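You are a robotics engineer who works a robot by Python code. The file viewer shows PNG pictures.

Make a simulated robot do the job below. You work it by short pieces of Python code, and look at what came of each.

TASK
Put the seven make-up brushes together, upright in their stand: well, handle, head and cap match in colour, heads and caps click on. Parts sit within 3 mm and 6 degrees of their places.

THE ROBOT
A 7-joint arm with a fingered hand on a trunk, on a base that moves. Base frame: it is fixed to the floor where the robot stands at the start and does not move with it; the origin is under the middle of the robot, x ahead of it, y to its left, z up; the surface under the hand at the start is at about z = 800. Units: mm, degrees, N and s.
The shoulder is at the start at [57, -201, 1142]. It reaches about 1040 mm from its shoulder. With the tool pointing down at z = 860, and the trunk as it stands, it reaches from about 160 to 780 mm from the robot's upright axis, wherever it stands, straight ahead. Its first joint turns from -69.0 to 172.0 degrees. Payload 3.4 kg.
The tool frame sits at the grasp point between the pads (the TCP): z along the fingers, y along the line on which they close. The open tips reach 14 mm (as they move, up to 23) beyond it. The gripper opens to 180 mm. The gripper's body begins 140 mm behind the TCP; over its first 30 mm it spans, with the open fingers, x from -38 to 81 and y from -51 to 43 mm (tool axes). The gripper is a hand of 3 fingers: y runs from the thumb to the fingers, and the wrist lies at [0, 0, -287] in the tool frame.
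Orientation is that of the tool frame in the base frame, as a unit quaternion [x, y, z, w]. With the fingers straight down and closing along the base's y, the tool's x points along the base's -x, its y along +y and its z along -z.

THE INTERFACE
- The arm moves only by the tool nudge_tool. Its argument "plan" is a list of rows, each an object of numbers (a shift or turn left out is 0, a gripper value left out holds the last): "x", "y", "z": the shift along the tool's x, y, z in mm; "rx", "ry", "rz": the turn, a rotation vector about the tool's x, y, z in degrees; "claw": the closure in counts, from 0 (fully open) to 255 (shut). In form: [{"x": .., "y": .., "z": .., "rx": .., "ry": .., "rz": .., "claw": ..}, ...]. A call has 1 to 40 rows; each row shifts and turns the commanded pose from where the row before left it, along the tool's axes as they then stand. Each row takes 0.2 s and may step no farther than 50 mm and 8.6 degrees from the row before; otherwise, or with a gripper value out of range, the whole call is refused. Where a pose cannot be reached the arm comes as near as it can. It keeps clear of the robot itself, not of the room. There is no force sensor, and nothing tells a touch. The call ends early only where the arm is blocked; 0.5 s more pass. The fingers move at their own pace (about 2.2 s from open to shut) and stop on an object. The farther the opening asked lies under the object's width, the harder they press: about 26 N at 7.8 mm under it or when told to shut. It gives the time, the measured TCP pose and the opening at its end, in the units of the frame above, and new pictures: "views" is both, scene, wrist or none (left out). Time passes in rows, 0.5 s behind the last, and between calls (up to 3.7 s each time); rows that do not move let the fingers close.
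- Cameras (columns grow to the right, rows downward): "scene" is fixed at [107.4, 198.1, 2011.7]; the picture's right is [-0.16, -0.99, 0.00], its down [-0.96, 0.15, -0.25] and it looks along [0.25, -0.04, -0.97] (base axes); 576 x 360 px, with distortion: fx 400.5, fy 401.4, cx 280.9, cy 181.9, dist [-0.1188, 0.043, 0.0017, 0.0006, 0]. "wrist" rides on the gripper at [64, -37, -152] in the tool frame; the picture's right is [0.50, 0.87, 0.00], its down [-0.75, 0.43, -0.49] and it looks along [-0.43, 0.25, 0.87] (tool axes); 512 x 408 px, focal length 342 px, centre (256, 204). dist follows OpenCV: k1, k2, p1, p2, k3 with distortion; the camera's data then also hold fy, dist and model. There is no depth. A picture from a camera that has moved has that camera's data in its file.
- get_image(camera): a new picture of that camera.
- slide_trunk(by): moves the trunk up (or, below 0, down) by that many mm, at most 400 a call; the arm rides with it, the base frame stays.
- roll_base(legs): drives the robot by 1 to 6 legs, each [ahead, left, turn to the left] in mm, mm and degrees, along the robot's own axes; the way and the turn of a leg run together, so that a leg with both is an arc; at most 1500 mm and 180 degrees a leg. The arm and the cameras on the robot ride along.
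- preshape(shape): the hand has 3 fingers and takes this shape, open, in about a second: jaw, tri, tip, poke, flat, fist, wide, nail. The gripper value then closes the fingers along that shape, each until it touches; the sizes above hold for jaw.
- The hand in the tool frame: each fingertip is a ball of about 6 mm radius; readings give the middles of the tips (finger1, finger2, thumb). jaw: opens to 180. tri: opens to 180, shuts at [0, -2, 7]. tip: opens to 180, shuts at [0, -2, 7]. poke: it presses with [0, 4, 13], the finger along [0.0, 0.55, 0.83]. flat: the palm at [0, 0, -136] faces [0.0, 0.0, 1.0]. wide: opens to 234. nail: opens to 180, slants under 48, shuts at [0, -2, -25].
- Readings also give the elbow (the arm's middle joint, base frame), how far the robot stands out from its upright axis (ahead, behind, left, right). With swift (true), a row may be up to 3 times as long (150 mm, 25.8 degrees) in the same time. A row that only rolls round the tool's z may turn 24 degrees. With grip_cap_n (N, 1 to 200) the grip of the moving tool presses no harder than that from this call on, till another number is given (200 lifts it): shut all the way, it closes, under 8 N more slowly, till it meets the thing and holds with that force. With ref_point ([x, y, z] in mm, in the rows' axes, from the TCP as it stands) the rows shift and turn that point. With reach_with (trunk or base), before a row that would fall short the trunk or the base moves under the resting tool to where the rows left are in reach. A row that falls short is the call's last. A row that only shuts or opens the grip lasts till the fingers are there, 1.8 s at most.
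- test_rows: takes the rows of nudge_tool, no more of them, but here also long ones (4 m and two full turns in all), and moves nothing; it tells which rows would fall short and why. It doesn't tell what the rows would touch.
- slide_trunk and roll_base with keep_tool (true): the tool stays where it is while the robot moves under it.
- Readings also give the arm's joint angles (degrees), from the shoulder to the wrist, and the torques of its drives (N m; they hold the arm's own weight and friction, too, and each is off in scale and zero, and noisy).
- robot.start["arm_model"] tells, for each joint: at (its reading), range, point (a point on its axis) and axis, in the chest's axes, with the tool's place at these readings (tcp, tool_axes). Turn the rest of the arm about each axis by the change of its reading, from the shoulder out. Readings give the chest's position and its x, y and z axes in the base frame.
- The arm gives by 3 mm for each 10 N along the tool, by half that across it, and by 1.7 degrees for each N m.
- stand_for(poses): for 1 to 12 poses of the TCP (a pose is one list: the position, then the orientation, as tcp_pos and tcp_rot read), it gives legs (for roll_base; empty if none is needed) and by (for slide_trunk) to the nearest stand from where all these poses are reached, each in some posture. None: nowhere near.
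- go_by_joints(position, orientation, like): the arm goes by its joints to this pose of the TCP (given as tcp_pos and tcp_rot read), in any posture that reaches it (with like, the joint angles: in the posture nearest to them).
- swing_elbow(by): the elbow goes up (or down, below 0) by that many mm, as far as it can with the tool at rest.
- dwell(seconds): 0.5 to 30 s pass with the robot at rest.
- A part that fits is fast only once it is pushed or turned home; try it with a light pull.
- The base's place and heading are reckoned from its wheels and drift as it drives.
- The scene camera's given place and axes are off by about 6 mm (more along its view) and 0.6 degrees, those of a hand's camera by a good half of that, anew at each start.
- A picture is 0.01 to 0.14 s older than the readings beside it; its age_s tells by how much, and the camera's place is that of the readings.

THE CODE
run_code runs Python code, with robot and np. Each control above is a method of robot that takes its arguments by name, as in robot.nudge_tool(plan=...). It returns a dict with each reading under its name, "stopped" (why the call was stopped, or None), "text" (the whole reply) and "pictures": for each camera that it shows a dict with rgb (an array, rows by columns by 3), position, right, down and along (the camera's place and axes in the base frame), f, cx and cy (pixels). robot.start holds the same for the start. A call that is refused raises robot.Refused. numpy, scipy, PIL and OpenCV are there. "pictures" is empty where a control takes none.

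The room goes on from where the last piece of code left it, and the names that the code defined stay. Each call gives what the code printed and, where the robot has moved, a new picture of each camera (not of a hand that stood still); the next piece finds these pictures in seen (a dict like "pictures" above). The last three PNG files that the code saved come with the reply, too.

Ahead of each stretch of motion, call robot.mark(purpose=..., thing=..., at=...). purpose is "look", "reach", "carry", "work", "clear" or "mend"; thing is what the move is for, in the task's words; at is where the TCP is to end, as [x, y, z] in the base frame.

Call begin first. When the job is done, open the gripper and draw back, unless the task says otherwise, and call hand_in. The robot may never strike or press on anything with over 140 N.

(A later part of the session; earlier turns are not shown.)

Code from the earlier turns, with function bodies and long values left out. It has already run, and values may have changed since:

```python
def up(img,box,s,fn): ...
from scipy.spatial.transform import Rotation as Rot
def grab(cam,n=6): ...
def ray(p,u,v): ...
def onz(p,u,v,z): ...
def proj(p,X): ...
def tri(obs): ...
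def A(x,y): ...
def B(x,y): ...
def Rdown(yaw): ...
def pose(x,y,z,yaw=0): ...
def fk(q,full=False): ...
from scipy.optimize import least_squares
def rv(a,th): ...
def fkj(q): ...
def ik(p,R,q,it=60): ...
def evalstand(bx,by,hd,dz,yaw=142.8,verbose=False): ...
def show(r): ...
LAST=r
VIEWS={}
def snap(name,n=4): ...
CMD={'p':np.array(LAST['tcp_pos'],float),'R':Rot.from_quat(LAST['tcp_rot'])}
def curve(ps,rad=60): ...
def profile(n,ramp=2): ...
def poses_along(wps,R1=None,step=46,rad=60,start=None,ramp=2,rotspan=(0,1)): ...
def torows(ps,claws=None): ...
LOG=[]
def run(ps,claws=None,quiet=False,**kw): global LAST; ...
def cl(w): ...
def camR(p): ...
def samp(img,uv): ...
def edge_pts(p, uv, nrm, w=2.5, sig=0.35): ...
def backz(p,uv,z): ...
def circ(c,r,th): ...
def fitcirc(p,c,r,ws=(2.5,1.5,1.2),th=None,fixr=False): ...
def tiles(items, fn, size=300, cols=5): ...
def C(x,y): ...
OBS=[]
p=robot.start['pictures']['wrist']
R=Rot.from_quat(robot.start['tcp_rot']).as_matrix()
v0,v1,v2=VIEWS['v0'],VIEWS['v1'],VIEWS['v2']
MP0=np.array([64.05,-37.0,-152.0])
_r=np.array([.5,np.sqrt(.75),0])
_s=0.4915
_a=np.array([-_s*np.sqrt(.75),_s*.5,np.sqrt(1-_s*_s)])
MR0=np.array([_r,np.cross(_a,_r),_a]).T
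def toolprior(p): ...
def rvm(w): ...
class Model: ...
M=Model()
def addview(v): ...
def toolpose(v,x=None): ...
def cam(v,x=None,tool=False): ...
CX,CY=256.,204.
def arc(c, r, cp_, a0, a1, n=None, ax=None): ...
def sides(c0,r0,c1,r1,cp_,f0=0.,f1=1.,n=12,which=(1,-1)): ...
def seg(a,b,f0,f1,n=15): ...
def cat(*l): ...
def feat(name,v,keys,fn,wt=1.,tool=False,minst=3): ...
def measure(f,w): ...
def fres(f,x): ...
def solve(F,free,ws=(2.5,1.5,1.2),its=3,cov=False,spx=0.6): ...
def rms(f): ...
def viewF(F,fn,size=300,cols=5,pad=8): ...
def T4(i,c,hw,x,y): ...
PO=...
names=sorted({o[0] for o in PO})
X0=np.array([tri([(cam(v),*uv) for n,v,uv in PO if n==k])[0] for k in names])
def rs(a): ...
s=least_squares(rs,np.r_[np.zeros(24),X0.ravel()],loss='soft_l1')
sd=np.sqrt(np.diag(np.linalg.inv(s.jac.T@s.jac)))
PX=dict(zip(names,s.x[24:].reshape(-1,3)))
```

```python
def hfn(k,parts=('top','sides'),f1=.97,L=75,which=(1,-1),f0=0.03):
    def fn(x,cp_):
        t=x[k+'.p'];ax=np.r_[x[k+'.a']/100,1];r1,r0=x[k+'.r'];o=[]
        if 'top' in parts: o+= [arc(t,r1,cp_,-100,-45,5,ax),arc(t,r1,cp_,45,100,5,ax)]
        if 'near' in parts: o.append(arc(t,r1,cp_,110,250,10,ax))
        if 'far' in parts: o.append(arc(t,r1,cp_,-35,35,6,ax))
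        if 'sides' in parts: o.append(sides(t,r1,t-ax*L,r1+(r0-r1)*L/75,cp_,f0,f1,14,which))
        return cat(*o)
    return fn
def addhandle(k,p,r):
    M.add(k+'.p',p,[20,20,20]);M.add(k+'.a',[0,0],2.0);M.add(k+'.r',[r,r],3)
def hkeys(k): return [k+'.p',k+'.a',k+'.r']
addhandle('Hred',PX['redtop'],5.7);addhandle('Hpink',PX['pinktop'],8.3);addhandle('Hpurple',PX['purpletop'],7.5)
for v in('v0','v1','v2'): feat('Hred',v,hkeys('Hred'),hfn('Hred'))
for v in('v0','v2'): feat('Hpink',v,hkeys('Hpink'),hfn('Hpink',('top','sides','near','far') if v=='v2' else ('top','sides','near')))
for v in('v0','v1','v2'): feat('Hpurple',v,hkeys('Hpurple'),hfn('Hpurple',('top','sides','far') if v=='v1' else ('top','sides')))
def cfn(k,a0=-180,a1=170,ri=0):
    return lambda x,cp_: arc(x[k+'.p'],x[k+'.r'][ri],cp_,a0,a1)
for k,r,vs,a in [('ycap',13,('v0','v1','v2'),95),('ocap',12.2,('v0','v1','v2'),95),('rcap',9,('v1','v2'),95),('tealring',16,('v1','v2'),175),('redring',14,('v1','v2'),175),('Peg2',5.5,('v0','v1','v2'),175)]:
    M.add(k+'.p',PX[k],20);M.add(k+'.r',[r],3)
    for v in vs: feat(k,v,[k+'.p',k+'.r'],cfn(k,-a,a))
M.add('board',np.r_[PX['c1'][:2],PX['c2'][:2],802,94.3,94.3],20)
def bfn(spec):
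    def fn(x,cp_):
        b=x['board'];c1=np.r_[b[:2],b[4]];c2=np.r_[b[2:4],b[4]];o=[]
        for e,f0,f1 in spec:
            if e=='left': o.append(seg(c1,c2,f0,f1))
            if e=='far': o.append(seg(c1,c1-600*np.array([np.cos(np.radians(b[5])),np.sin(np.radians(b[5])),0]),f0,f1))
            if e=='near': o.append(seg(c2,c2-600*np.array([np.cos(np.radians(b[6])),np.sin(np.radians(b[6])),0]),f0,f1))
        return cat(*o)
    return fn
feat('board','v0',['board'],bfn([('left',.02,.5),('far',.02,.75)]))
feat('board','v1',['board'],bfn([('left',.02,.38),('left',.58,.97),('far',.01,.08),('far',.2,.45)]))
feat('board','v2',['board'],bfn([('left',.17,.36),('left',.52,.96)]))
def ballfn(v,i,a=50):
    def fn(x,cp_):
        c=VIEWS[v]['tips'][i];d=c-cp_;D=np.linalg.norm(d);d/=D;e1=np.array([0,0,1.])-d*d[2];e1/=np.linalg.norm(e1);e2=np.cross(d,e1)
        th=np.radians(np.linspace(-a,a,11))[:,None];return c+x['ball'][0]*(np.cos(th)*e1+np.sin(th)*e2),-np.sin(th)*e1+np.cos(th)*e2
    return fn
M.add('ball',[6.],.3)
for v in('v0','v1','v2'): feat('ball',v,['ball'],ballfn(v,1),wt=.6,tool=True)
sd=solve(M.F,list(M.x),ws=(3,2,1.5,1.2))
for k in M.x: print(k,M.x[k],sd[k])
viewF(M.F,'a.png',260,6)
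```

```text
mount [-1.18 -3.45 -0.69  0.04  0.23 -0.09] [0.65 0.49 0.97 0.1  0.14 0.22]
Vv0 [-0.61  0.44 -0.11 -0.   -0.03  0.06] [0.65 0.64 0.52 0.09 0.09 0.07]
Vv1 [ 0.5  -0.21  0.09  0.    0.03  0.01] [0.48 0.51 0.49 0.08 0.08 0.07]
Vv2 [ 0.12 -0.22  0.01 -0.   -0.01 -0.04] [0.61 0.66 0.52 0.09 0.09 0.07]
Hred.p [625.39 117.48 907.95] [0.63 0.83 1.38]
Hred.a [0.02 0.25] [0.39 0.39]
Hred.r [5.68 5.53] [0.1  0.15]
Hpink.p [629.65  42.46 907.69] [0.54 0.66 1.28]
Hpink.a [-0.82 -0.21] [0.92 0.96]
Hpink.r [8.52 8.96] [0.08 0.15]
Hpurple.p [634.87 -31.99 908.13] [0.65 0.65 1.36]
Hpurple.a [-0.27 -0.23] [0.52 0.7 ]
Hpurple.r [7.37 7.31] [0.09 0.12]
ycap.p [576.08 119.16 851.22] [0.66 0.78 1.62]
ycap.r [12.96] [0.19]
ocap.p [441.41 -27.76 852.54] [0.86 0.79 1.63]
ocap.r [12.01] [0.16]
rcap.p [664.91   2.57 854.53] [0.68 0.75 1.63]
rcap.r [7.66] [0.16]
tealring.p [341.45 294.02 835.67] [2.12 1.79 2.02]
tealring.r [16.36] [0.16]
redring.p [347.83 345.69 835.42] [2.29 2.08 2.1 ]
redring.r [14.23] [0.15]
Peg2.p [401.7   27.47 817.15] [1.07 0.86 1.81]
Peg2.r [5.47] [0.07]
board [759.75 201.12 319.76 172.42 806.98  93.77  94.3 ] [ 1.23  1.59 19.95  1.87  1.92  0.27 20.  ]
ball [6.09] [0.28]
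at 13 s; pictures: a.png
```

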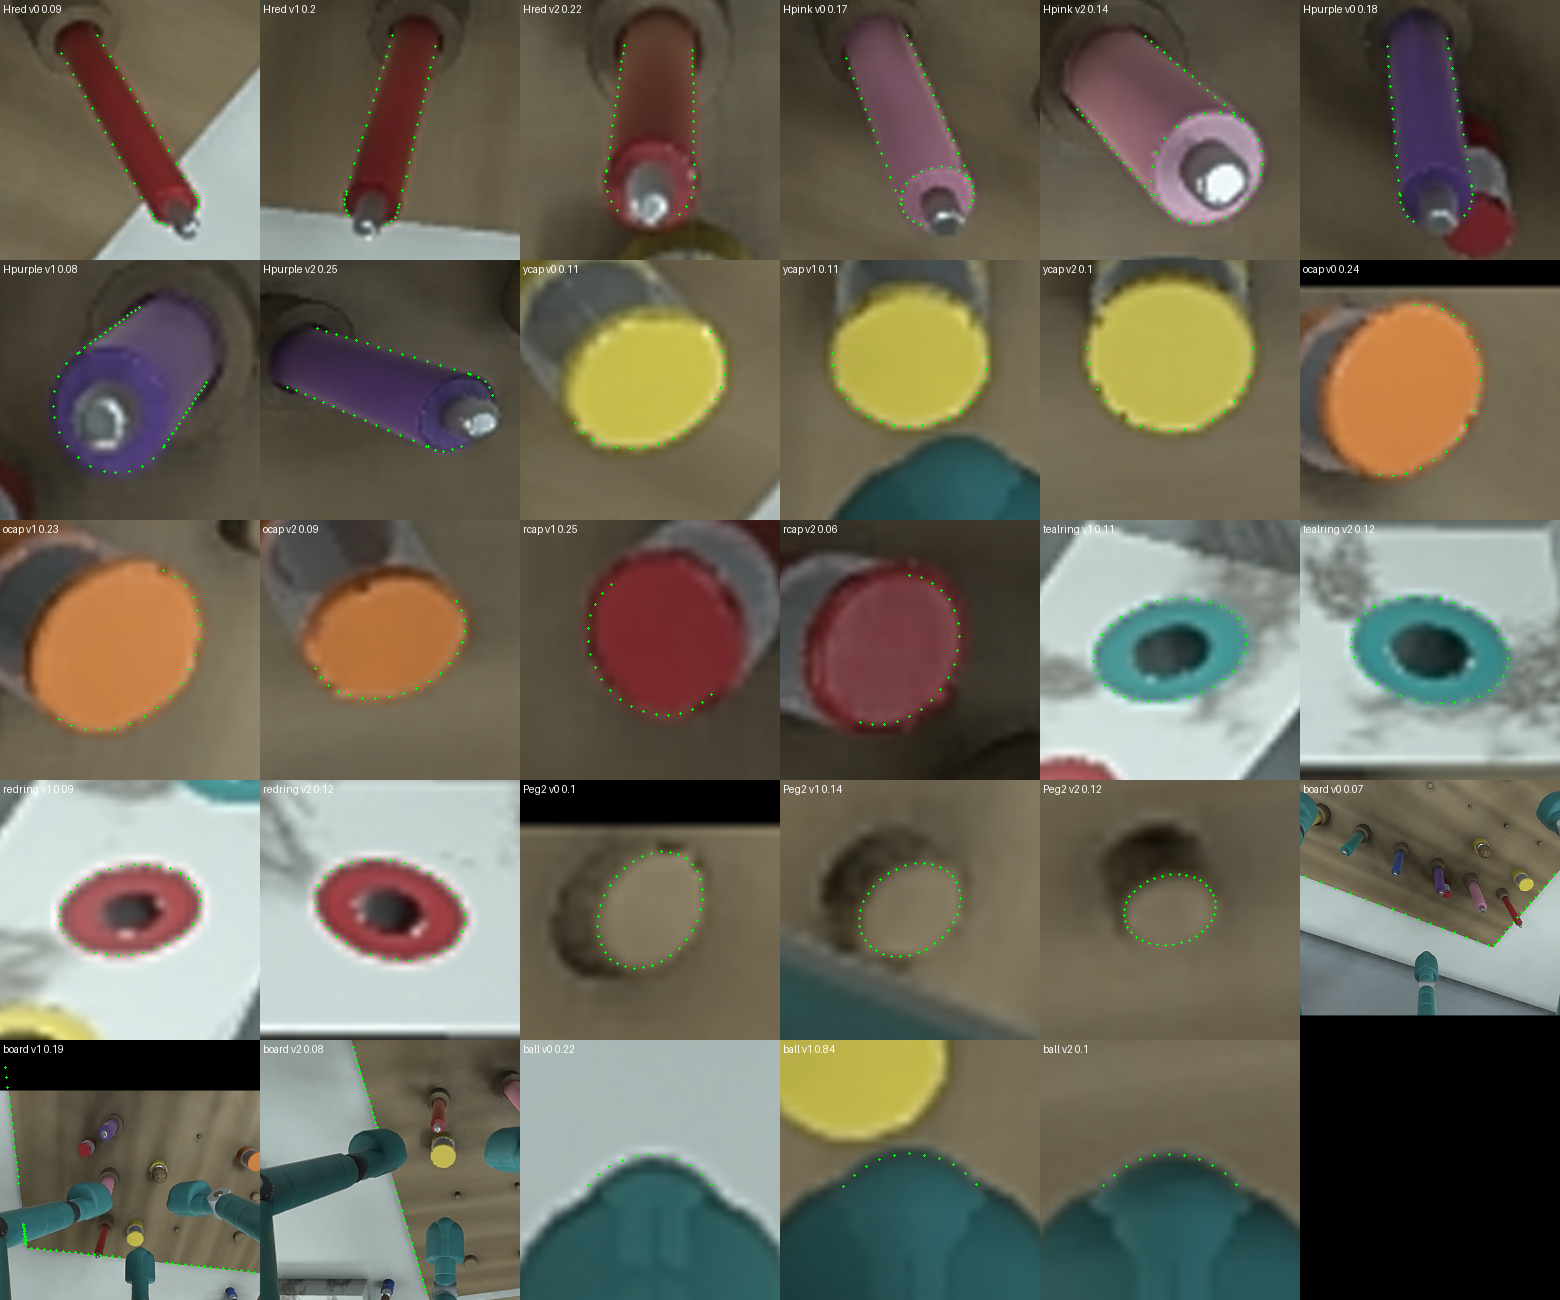

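```python
def status(v):
    t,R=toolpose(v);e=(Rot.from_matrix(R)*CMD['R'].inv()).as_rotvec(degrees=True);print(v,'true',t,'true-cmd',t-CMD['p'],'rot',e);return t-CMD['p'],e
off,er=status('v2')
tgt=np.r_[M.x['Hred.p'][:2],894]
run(poses_along([np.r_[tgt[:2]-off[:2],960],tgt-off],step=35),{0:cl(30)})
snap('v3');addview('v3');print(LAST['fingertips'])
up(VIEWS['v3']['rgb'],(0,0,512,408),3,'a.png')
```

```text
v2 true [ 618.92  113.17 1003.18] true-cmd [-1.08  1.17  3.18] rot [ 0.16  0.22 -0.05]
t 15.0 tcp [625.6, 118.2, 892.5] err [-0.9  1.9  1.7] rot [0.07, 0.22, 0.0] w 30.8 q [68, 62, -72, 95, -101, 88, 8] 
[[18.8, 11.7, 7.0], [-19.1, 9.5, 6.7], [-0.1, -22.1, 6.8]]
at 15 s; pictures: scene, wrist, a.png
```

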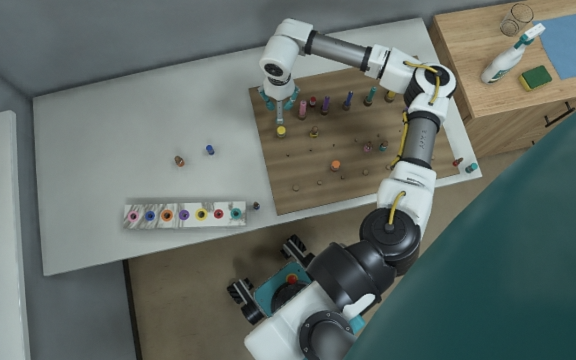

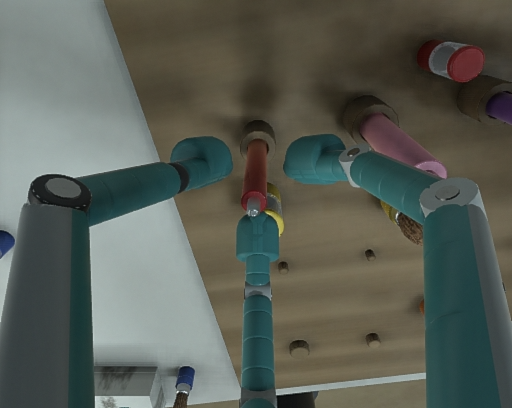

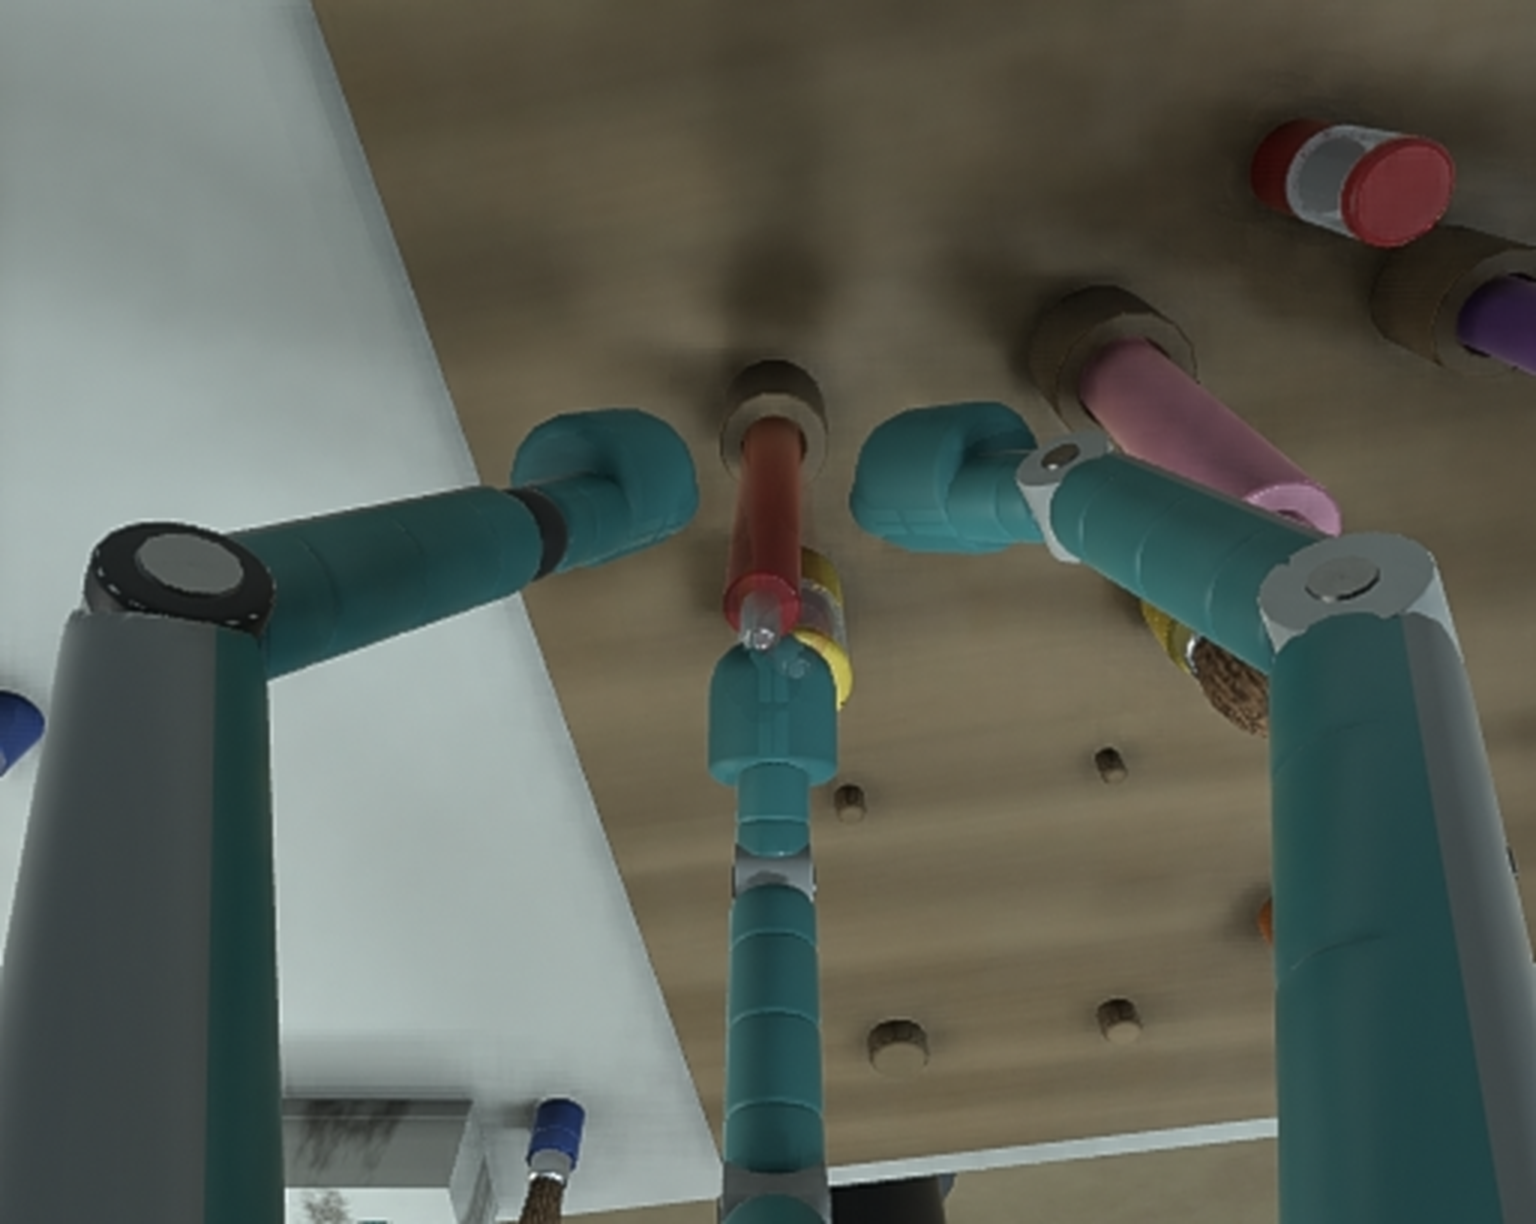

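```python
F3=[feat('Hred','v3',hkeys('Hred'),hfn('Hred',('top','sides','near'))),
feat('Hpink','v3',hkeys('Hpink'),hfn('Hpink',('sides','near'),which=(1,-1),f0=.45)),
feat('Peg2','v3',['Peg2.p','Peg2.r'],cfn('Peg2',-175,175)),
feat('board','v3',['board'],bfn([('left',.2,.42),('left',.57,.96)]))]
M.x['rcap.r'][:]=8.8;M.x['rcap.p'][:]=[665,2,851.5]
F3.append(feat('rcap','v3',['rcap.p','rcap.r'],cfn('rcap',-95,95)))
solve(F3,['Vv3'],ws=(5,3,2))
sd=solve(M.F,list(M.x),ws=(1.5,1.2))
for k in M.x: print(k,M.x[k],sd[k])
off,er=status('v3');t,R=toolpose('v3');print('handle top in tool',R.T@(M.x['Hred.p']-t))
viewF(F3,'a.png',330,5)
```

```text
mount [-1.38 -3.4  -1.23  0.08  0.25 -0.15] [0.63 0.46 0.94 0.09 0.13 0.21]
Vv0 [-0.6   0.17 -0.21 -0.02 -0.04  0.08] [0.65 0.6  0.51 0.09 0.09 0.07]
Vv1 [ 0.38 -0.17 -0.22  0.01  0.05  0.02] [0.44 0.49 0.45 0.07 0.08 0.06]
Vv2 [ 0.1   0.25 -0.15 -0.03 -0.02 -0.04] [0.49 0.48 0.46 0.07 0.07 0.06]
Hred.p [625.43 118.09 906.55] [0.56 0.62 1.04]
Hred.a [-0.03 -0.04] [0.38 0.28]
Hred.r [5.7  5.63] [0.07 0.12]
Hpink.p [629.79  42.68 906.51] [0.48 0.55 1.02]
Hpink.a [-0.4   0.42] [0.85 0.84]
Hpink.r [8.58 8.99] [0.08 0.11]
Hpurple.p [635.12 -32.12 907.16] [0.59 0.6  1.13]
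Hpurple.a [-0.41 -0.37] [0.52 0.69]
Hpurple.r [7.41 7.35] [0.09 0.12]
ycap.p [575.86 119.72 849.67] [0.59 0.57 1.27]
ycap.r [13.03] [0.18]
ocap.p [440.75 -28.11 851.15] [0.74 0.74 1.26]
ocap.r [12.06] [0.16]
rcap.p [665.11   2.65 852.04] [0.58 0.67 1.2 ]
rcap.r [8.12] [0.13]
tealring.p [339.65 295.36 833.76] [1.85 1.52 1.65]
tealring.r [16.45] [0.15]
redring.p [345.96 347.38 833.45] [2.02 1.75 1.73]
redring.r [14.31] [0.15]
Peg2.p [400.73  27.34 815.46] [0.87 0.81 1.34]
Peg2.r [5.46] [0.07]
board [760.5  202.52 319.65 173.03 804.94  93.84  94.3 ] [ 1.08  1.27 19.95  1.78  1.5   0.26 20.  ]
ball [6.1] [0.28]
Vv3 [ 0.13 -0.26  0.59  0.02  0.01 -0.03] [0.49 0.5  0.53 0.08 0.08 0.07]
v3 true [625.95 118.33 892.73] true-cmd [-0.52  2.03  1.91] rot [ 0.09  0.22 -0.  ]
handle top in tool [ -0.32   0.52 -13.82]
at 15 s; pictures: a.png
```

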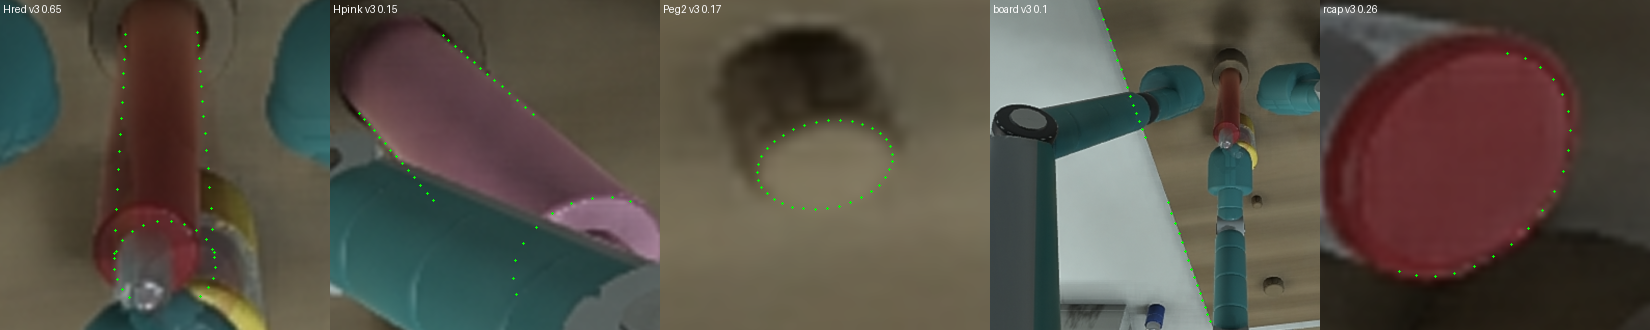

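```python
fr=[robot.get_image(camera='wrist')['pictures']['wrist'] for i in range(3)]
tiles([(VIEWS['v3'],(256,190),45,[],'avg'),(seen['wrist'],(256,190),45,[],'seen')]+[(f,(256,190),45,[],'now') for f in fr[:2]],'a.png',420,4)
print(fr[0]['position'],VIEWS['v3']['position'],seen['wrist']['position'],fr[0]['age_s'])
print(LOG[-1]['text'])
```

```text
[ 700.   109.6 1043.5] [ 700.   109.6 1043.5] [ 700.   109.6 1043.5] 0.022
time_s: 15.0
tcp_pos: [625.6, 118.2, 892.5]
tcp_rot: [0.948, -0.319, -0.002, 0.0]
gripper_width: 30.8
shape: jaw
fingertips: [[18.8, 11.7, 7.0], [-19.1, 9.5, 6.7], [-0.1, -22.1, 6.8]]
joint angles: [68.2, 62.3, -72.4, 95.2, -100.8, 88.0, 7.8]
joint torques: [17.23, 6.4, 10.22, 0.63, 1.05, -0.05, -0.07]
elbow: [476.4, -203.4, 1203.8]
joints allow a turn about the tool's z of: [160.0, -180.0]
trunk travel left (down, up): [-379.0, 163.0]
robot x, y, heading: [28.4, 149.1, 29.3]
stands out: [590.0, 282.0, 267.0, 611.0]
chest position: [39.0, 149.2, 1275.3]
chest axes: [[0.8734, 0.4864, -0.0244], [-0.4864, 0.8737, 0.0054], [0.0239, 0.0072, 0.9997]]
at 15 s; pictures: a.png
```

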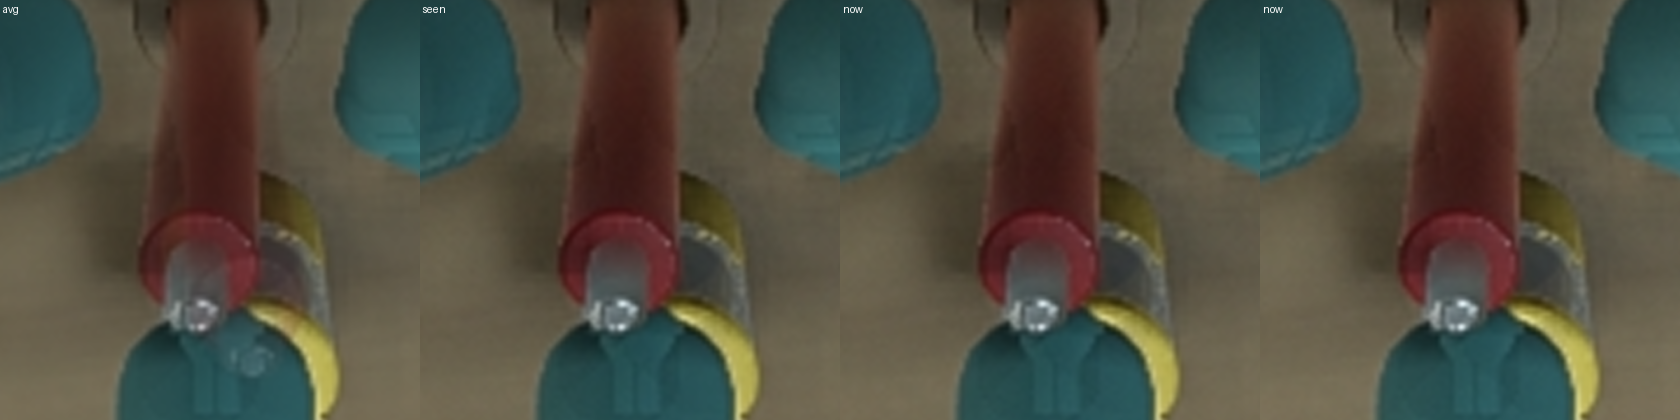

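```python
def snap(name,n=4):
    robot.get_image(camera='wrist');robot.get_image(camera='wrist')
    p=grab('wrist',n);p['tcp']=np.array(LAST['tcp_pos']);p['q']=np.array(LAST['tcp_rot']);p['tips']=np.array(LAST['fingertips']);p['w']=LAST['gripper_width'];p['cmd']=(CMD['p'].copy(),CMD['R']);VIEWS[name]=p;addview(name);return p
M.F=[f for f in M.F if not(f['v']=='v3' and f['name'] in('Hred','Hpink','rcap'))]
feat('Hpink','v3',hkeys('Hpink'),hfn('Hpink',('sides',),f0=.6))
M.F=[f for f in M.F if f['name']!='rcap' and not(f['name']=='ball' and f['v']=='v1')]
sd=solve(M.F,list(M.x),ws=(1.5,1.2));print(M.x['mount'],sd['mount'])
off,er=status('v3');t,R=toolpose('v3');print('handle top in tool',R.T@(M.x['Hred.p']-t))
def here(n=1): return [(CMD['p'].copy(),CMD['R'])]*n
run(here(),{0:255},grip_cap_n=15);print(LAST['fingertips'])
snap('v4');tiles([(VIEWS['v4'],(256,180),80,[],'v4')],'a.png',960,1)
```

```text
[-1.28 -3.74 -1.27  0.01  0.22 -0.12] [0.7  0.5  0.95 0.1  0.14 0.22]
v3 true [625.93 118.45 892.54] true-cmd [-0.53  2.15  1.71] rot [0.06 0.25 0.01]
handle top in tool [ -0.03   0.67 -14.76]
t 16.8 tcp [625.5, 118.0, 892.7] err [-1.   1.7  1.9] rot [0.07, 0.22, 0.0] w 9.7 q [68, 62, -72, 95, -101, 88, 8] 
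[[9.1, 4.9, 7.5], [-8.8, 5.7, 6.5], [-0.3, -8.0, 5.1]]
at 17 s; pictures: scene, wrist, a.png
```

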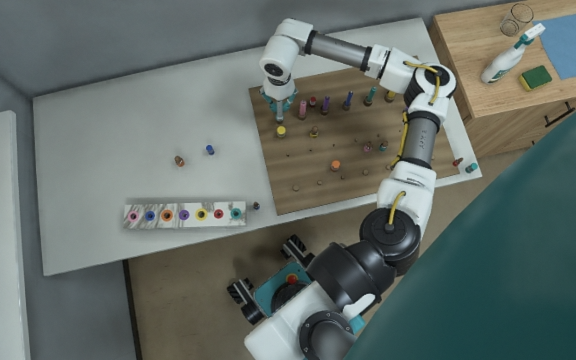

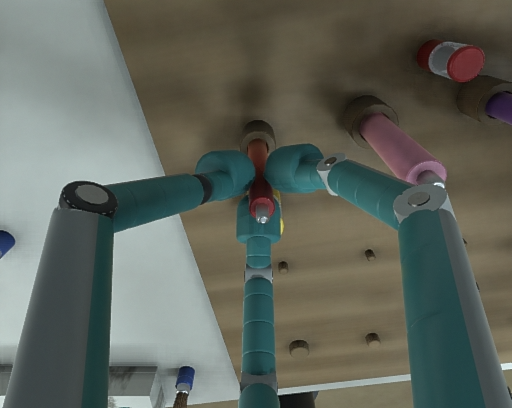

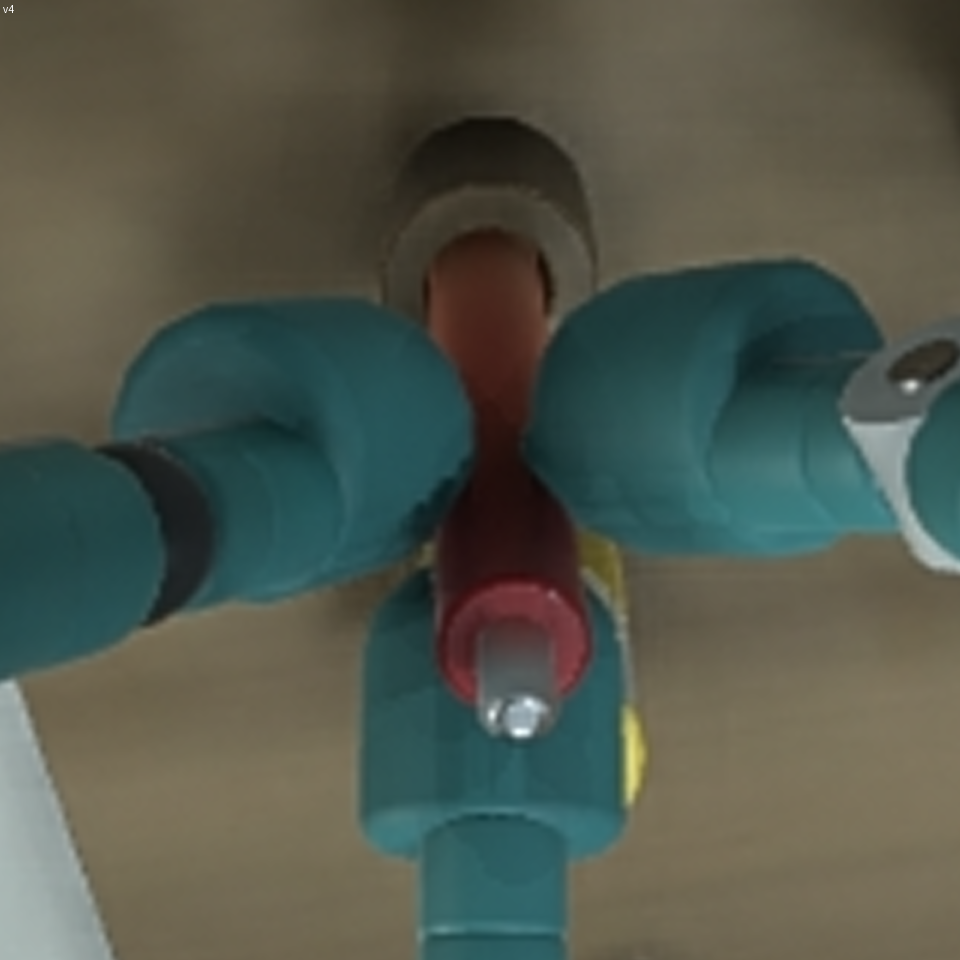

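```python
def line_to(p,step,R1=None,start=None):
    p0,R0=(CMD['p'],CMD['R']) if start is None else start
    p=np.array(p,float);n=max(1,int(np.ceil(np.linalg.norm(p-p0)/step-1e-6)));R1=R0 if R1 is None else R1
    w=(R0.inv()*R1).as_rotvec()
    return [(p0+(p-p0)*(i+1)/n,R0*Rot.from_rotvec(w*(i+1)/n)) for i in range(n)]
def dzs(l,start=None):
    p0,R0=(CMD['p'],CMD['R']) if start is None else start
    return [(p0+[0,0,z],R0) for z in np.cumsum(l)]
# held handle, in the tool frame: top centre .p, lean .a (per 100 mm), radius .r, length .L
def heldfn(k,f0=.45,f1=.96,bottom=True,top=True):
    def fn(x,cp_):
        t=x[k+'.p'];ax=np.r_[x[k+'.a']/100,1];ax/=np.linalg.norm(ax);r=x[k+'.r'][0];L=x[k+'.L'][0];b=t+ax*L;o=[]
        if top: o+=[arc(t,r,cp_,-110,-50,6,ax),arc(t,r,cp_,50,110,6,ax),arc(t,r,cp_,125,235,8,ax),sides(t,r,b,r,cp_,0.01,.07,3)]
        o.append(sides(t,r,b,r,cp_,f0,f1,12))
        if bottom: o.append(arc(b,r,cp_,115,245,10,ax))
        return cat(*o)
    return fn
def heldkeys(k): return [k+s for s in('.p','.a','.r','.L')]
k='hred4';M.add(k+'.p',[1,1.5,-14.8],[3,3,.4]);M.add(k+'.a',[-1,-1],4);M.add(k+'.r',[5.68],.06);M.add(k+'.L',[101],.1)
f=feat(k,'v4',heldkeys(k),heldfn(k,.55,.72,False),tool=True);print(solve([f],heldkeys(k),ws=(3,2,1.2)),[M.x[a] for a in heldkeys(k)])
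viewF([f],'b.png',500,1)
off=np.array([-.7,1.8,1.8])
tg=np.r_[M.x['redring.p'][:2],950]-off
ps=dzs([4,7,9,11]);ps+=poses_along([np.r_[CMD['p'][:2],975],np.r_[tg[:2],975],tg],start=ps[-1],rad=[45,25])
print(len(ps),robot.test_rows(plan=torows(ps))['text'])
robot.mark(purpose='carry',thing='red handle',at=[346,347,892])
run(ps);snap('v5');print(LAST['fingertips'])
up(VIEWS['v5']['rgb'],(0,0,512,408),3,'a.png')
```

```text
{'hred4.p': array([0.22, 0.16, 0.39]), 'hred4.a': array([1.61, 1.1 ]), 'hred4.r': array([0.04]), 'hred4.L': array([0.1])} [array([ -0.12,   2.01, -14.91]), array([ 3.66, -4.91]), array([5.74]), array([101.])]
16 every row is in reach
fingertips at the last pose, as now bent (base frame): [[350.0, 337.0, 944.0], [336.0, 347.0, 944.0], [350.0, 353.0, 945.0]]
t 20.6 tcp [345.3, 346.1, 953.6] err [-2.5  1.2  5.4] rot [0.07, 0.22, 0.0] w 9.6 q [78, 25, -80, 113, -100, 99, 62] 
[[9.1, 4.9, 7.5], [-8.8, 5.7, 6.5], [-0.3, -8.0, 5.1]]
at 21 s; pictures: scene, wrist, b.png, a.png
```

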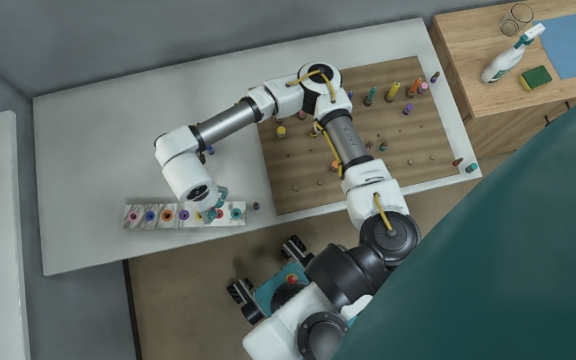

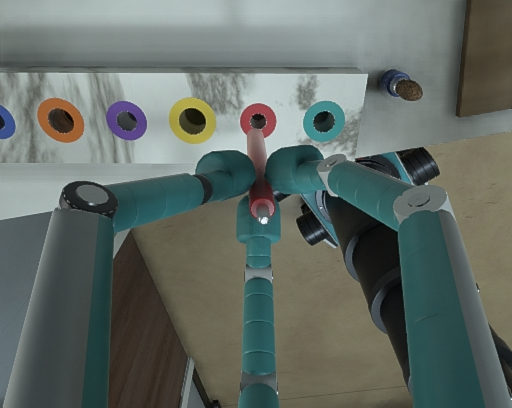

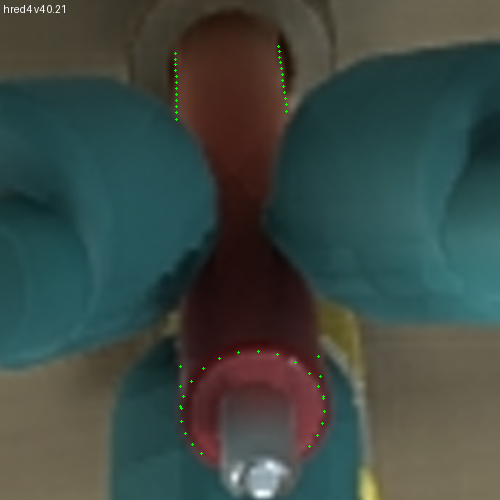

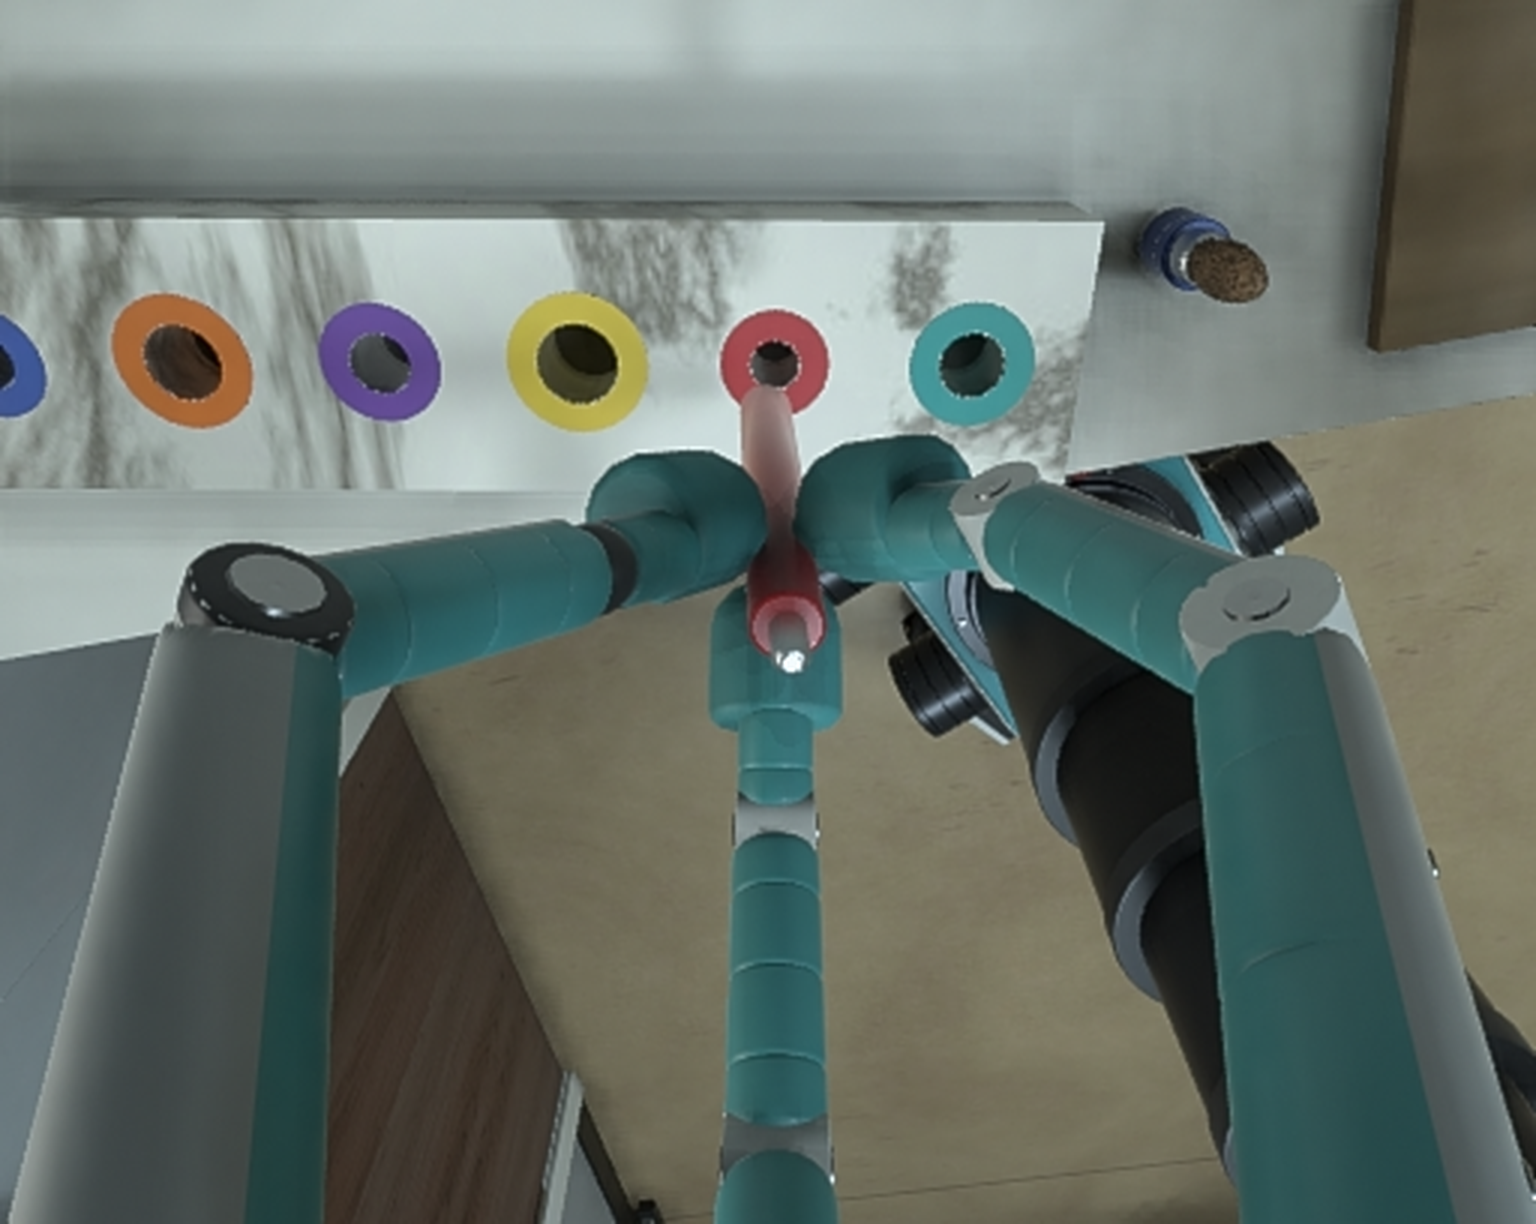

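```python
COL=['teal','red','yellow','purple','orange','blue','pink']
M.add('stand',[339.6,295.4,82.9,52.3,833.5],[20,20,5,3,10])
def wellp(c,x=None):
    s=(x or M.x)['stand'];i=COL.index(c);a=np.radians(s[2]);return np.array([s[0]+i*s[3]*np.cos(a),s[1]+i*s[3]*np.sin(a),s[4]])
for c,r,h in zip(COL,[16.4,14.3,18.6,15.9,18,15,17.2],[8.6,6.6,10.8,8.2,10.2,7.4,9.5]): M.add('W'+c,[r,h],2)
M.add('wdepth',[30.],10)
def wfn(c,a0=-180,a1=170,hole=False): 
    return lambda x,cp_: cat(arc(wellp(c,x),x['W'+c][0],cp_,a0,a1),*([arc(wellp(c,x),x['W'+c][1],cp_,a0,a1)] if hole else []))
def ring(c,v,**kw): return feat('ring'+c,v,['stand','W'+c],wfn(c,**kw))
M.F=[f for f in M.F if f['name'] not in('tealring','redring','hred4')]
FR=[ring(c,v) for c,v in[('teal','v1'),('red','v1'),('yellow','v1'),('purple','v1'),('teal','v2'),('red','v2')]]
F5=[ring(c,'v5',hole=True) for c in('teal','yellow','purple','orange')]+[ring('red','v5',a0=45,a1=315,hole=True)]
solve(F5,['stand']+['W'+c for c in COL[:5]],ws=(4,3,2,1.2))
keys=lambda F:sorted({k for f in F for k in f['keys']}|{'V'+f['v'] for f in F if not f['tool']})
sd=solve(M.F,keys(M.F)+['mount'],ws=(None,2,1.5,1.2)[1:])
for k in keys(M.F)+['mount']: print(k,M.x[k],sd[k])
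FD=[feat('floor'+c,'v5',['wdepth'],(lambda c:lambda x,cp_:arc(wellp(c,x)-[0,0,x['wdepth'][0]],x['W'+c][1],cp_,-40,40))(c),minst=1) for c in('teal','yellow','red','purple')]
print(solve(FD,['wdepth'],ws=(3,2,1.2)),M.x['wdepth'])
k='hred5';M.add(k+'.p',[-.1,2,-14.8],[3,3,.4]);M.add(k+'.a',[-2,-3],4);M.add(k+'.r',[5.68],.06);M.add(k+'.L',[101],.1)
f=feat(k,'v5',heldkeys(k),heldfn(k,.55,.95),tool=True);print(solve([f],heldkeys(k),ws=(3,2,1.2)),[M.x[a] for a in heldkeys(k)])
off,er=status('v5')
viewF([f]+F5+FD,'a.png',330,5);viewF([f],'b.png',900,1)
M.F=[g for g in M.F if not g['name'].startswith(('floor','hred'))]
```

```text
Hpink.a [-0.87 -0.35] [0.89 0.9 ]
Hpink.p [629.94  42.8  906.87] [0.5  0.53 0.96]
Hpink.r [8.56 8.92] [0.08 0.11]
Hpurple.a [-0.22 -0.17] [0.52 0.71]
Hpurple.p [635.32 -31.98 907.2 ] [0.55 0.57 1.1 ]
Hpurple.r [7.39 7.35] [0.08 0.12]
Hred.a [-0.07  0.18] [0.38 0.38]
Hred.p [625.45 118.05 907.22] [0.49 0.56 1.04]
Hred.r [5.7  5.54] [0.1  0.15]
Peg2.p [401.01  27.32 815.71] [0.58 0.48 1.06]
Peg2.r [5.45] [0.06]
Vv0 [-0.52  0.24  0.    0.02 -0.03  0.07] [0.63 0.57 0.49 0.08 0.08 0.07]
Vv1 [ 0.39 -0.2   0.01  0.01  0.04  0.02] [0.43 0.47 0.44 0.07 0.07 0.06]
Vv2 [ 0.    0.02 -0.29  0.01 -0.03 -0.02] [0.48 0.47 0.46 0.08 0.08 0.06]
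Vv3 [ 0.06 -0.12  0.39 -0.01  0.03 -0.01] [0.49 0.48 0.51 0.09 0.09 0.07]
Vv5 [ 0.07  0.07 -0.12  0.04 -0.02 -0.03] [0.69 0.69 0.62 0.08 0.1  0.08]
Worange [17.95  9.85] [0.1  0.09]
Wpurple [15.85  7.67] [0.09 0.09]
Wred [14.33  6.15] [0.09 0.1 ]
Wteal [16.5   8.38] [0.08 0.09]
Wyellow [18.67 10.56] [0.1  0.09]
ball [6.06] [0.28]
board [760.38 202.43 319.77 172.6  805.87  93.85  94.3 ] [ 0.89  0.91 19.95  1.51  1.17  0.16 20.  ]
ocap.p [441.  -28.1 851.2] [0.54 0.49 1.09]
ocap.r [12.08] [0.15]
stand [340.12 294.67  82.93  52.15 834.77] [0.86 0.64 0.16 0.16 1.08]
ycap.p [575.99 119.69 850.21] [0.47 0.52 1.09]
ycap.r [13.01] [0.18]
mount [-1.43 -3.77 -1.22  0.    0.24 -0.21] [0.45 0.45 0.85 0.08 0.09 0.12]
{'wdepth': array([0.31])} [25.57]
{'hred5.p': array([0.22, 0.16, 0.39]), 'hred5.a': array([0.22, 0.21]), 'hred5.r': array([0.05]), 'hred5.L': array([0.1])} [array([ -0.51,   2.62, -14.73]), array([ 0.19, -4.1 ]), array([5.66]), array([101.])]
v5 true [345.61 347.22 952.36] true-cmd [-2.15  2.32  4.16] rot [0.13 0.3  0.02]
at 21 s; pictures: a.png, b.png
```

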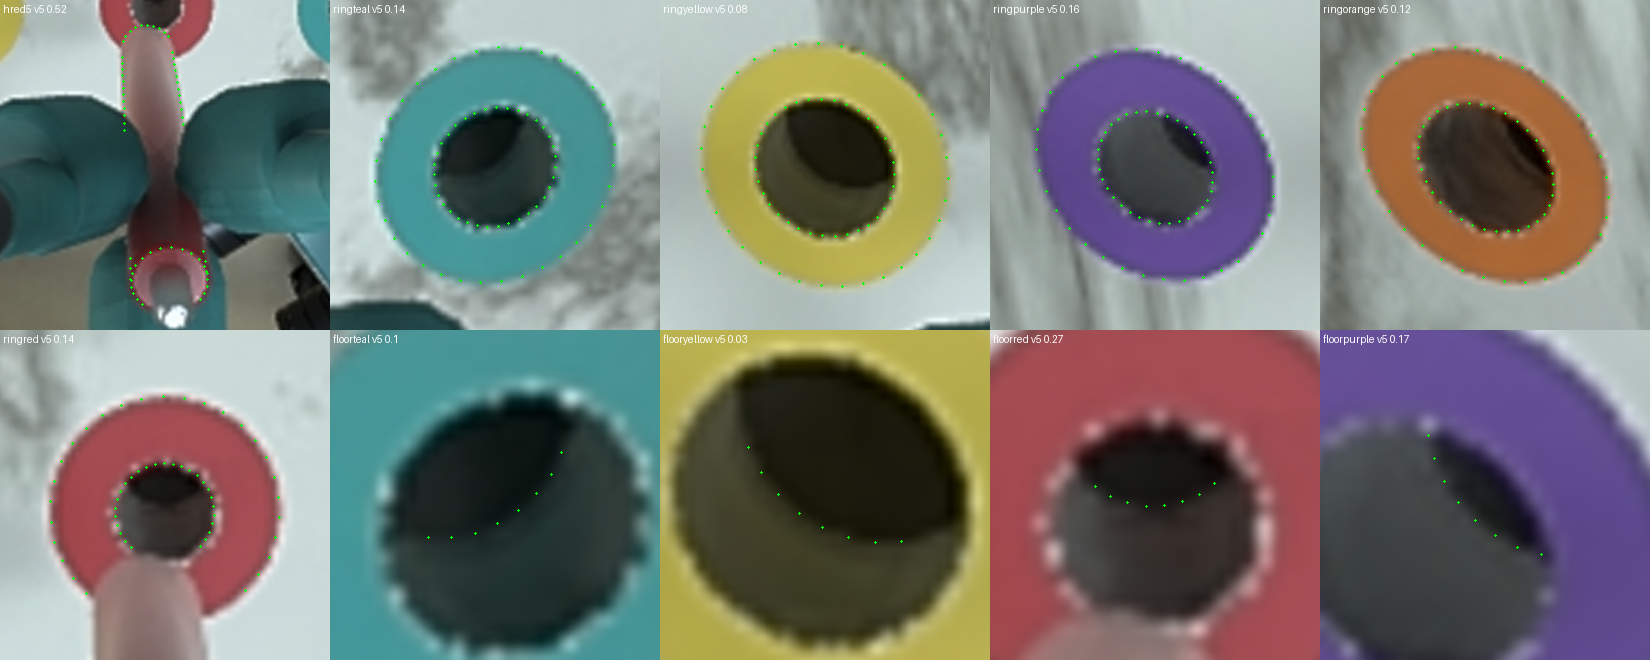

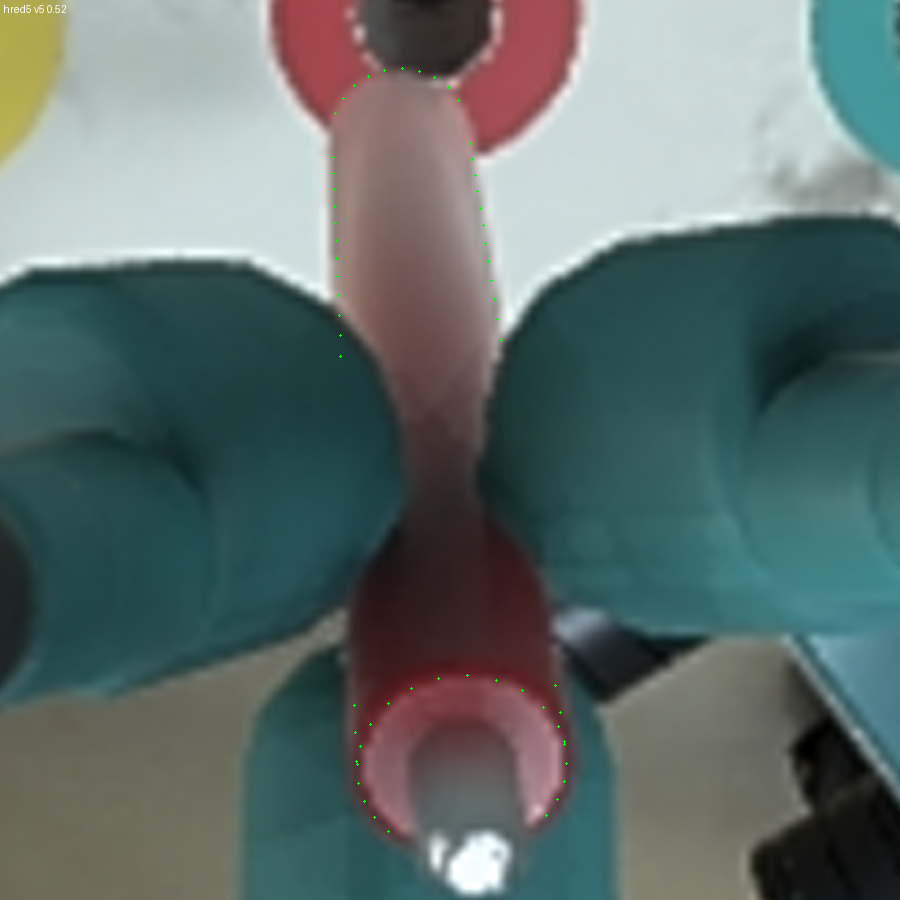

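```python
def aim(v,b,ax,P,up=np.array([0,0,1.])):
    """commanded pose that puts tool-frame point b on P, with tool-frame axis ax pointing down"""
    t,R=toolpose(v);c0,Rc0=VIEWS[v]['cmd']
    if ax is None: dR=Rot.identity()
    else:
        a=R@(ax/np.linalg.norm(ax));w=np.cross(a,-up);dR=Rot.from_rotvec(w/max(np.linalg.norm(w),1e-9)*np.arcsin(np.linalg.norm(w)))
    Rd=dR.as_matrix()@R;td=np.array(P)-Rd@b
    return c0+(td-t),dR*Rc0
def heldend(k):
    ax=np.r_[M.x[k+'.a']/100,1];ax/=np.linalg.norm(ax);return M.x[k+'.p']+ax*M.x[k+'.L'][0],ax
k='hred5';M.add(k+'.L',[100],.1)
f=feat(k,'v5',heldkeys(k),heldfn(k,.62,.95),tool=True);solve([f],heldkeys(k),ws=(1.5,1.2));M.F.remove(f)
b,ax=heldend(k);print(b,ax)
p1,R1=aim('v5',b,ax,wellp('red')+[0,0,4]);print(p1-CMD['p'])
run(line_to(p1,9,R1));snap('v6')
tiles([(VIEWS['v6'],(256,160),70,[],'v6')],'a.png',900,1)
```

```text
[-0.07 -1.71 85.17] [ 0.   -0.04  1.  ]
[  2.47   0.49 -28.43]
t 21.8 tcp [347.2, 345.5, 922.9] err [-3.   0.1  3.1] rot [0.17, -0.19, 0.11] w 8.9 q [76, 24, -82, 110, -101, 98, 60]
at 22 s; pictures: scene, wrist, a.png
```

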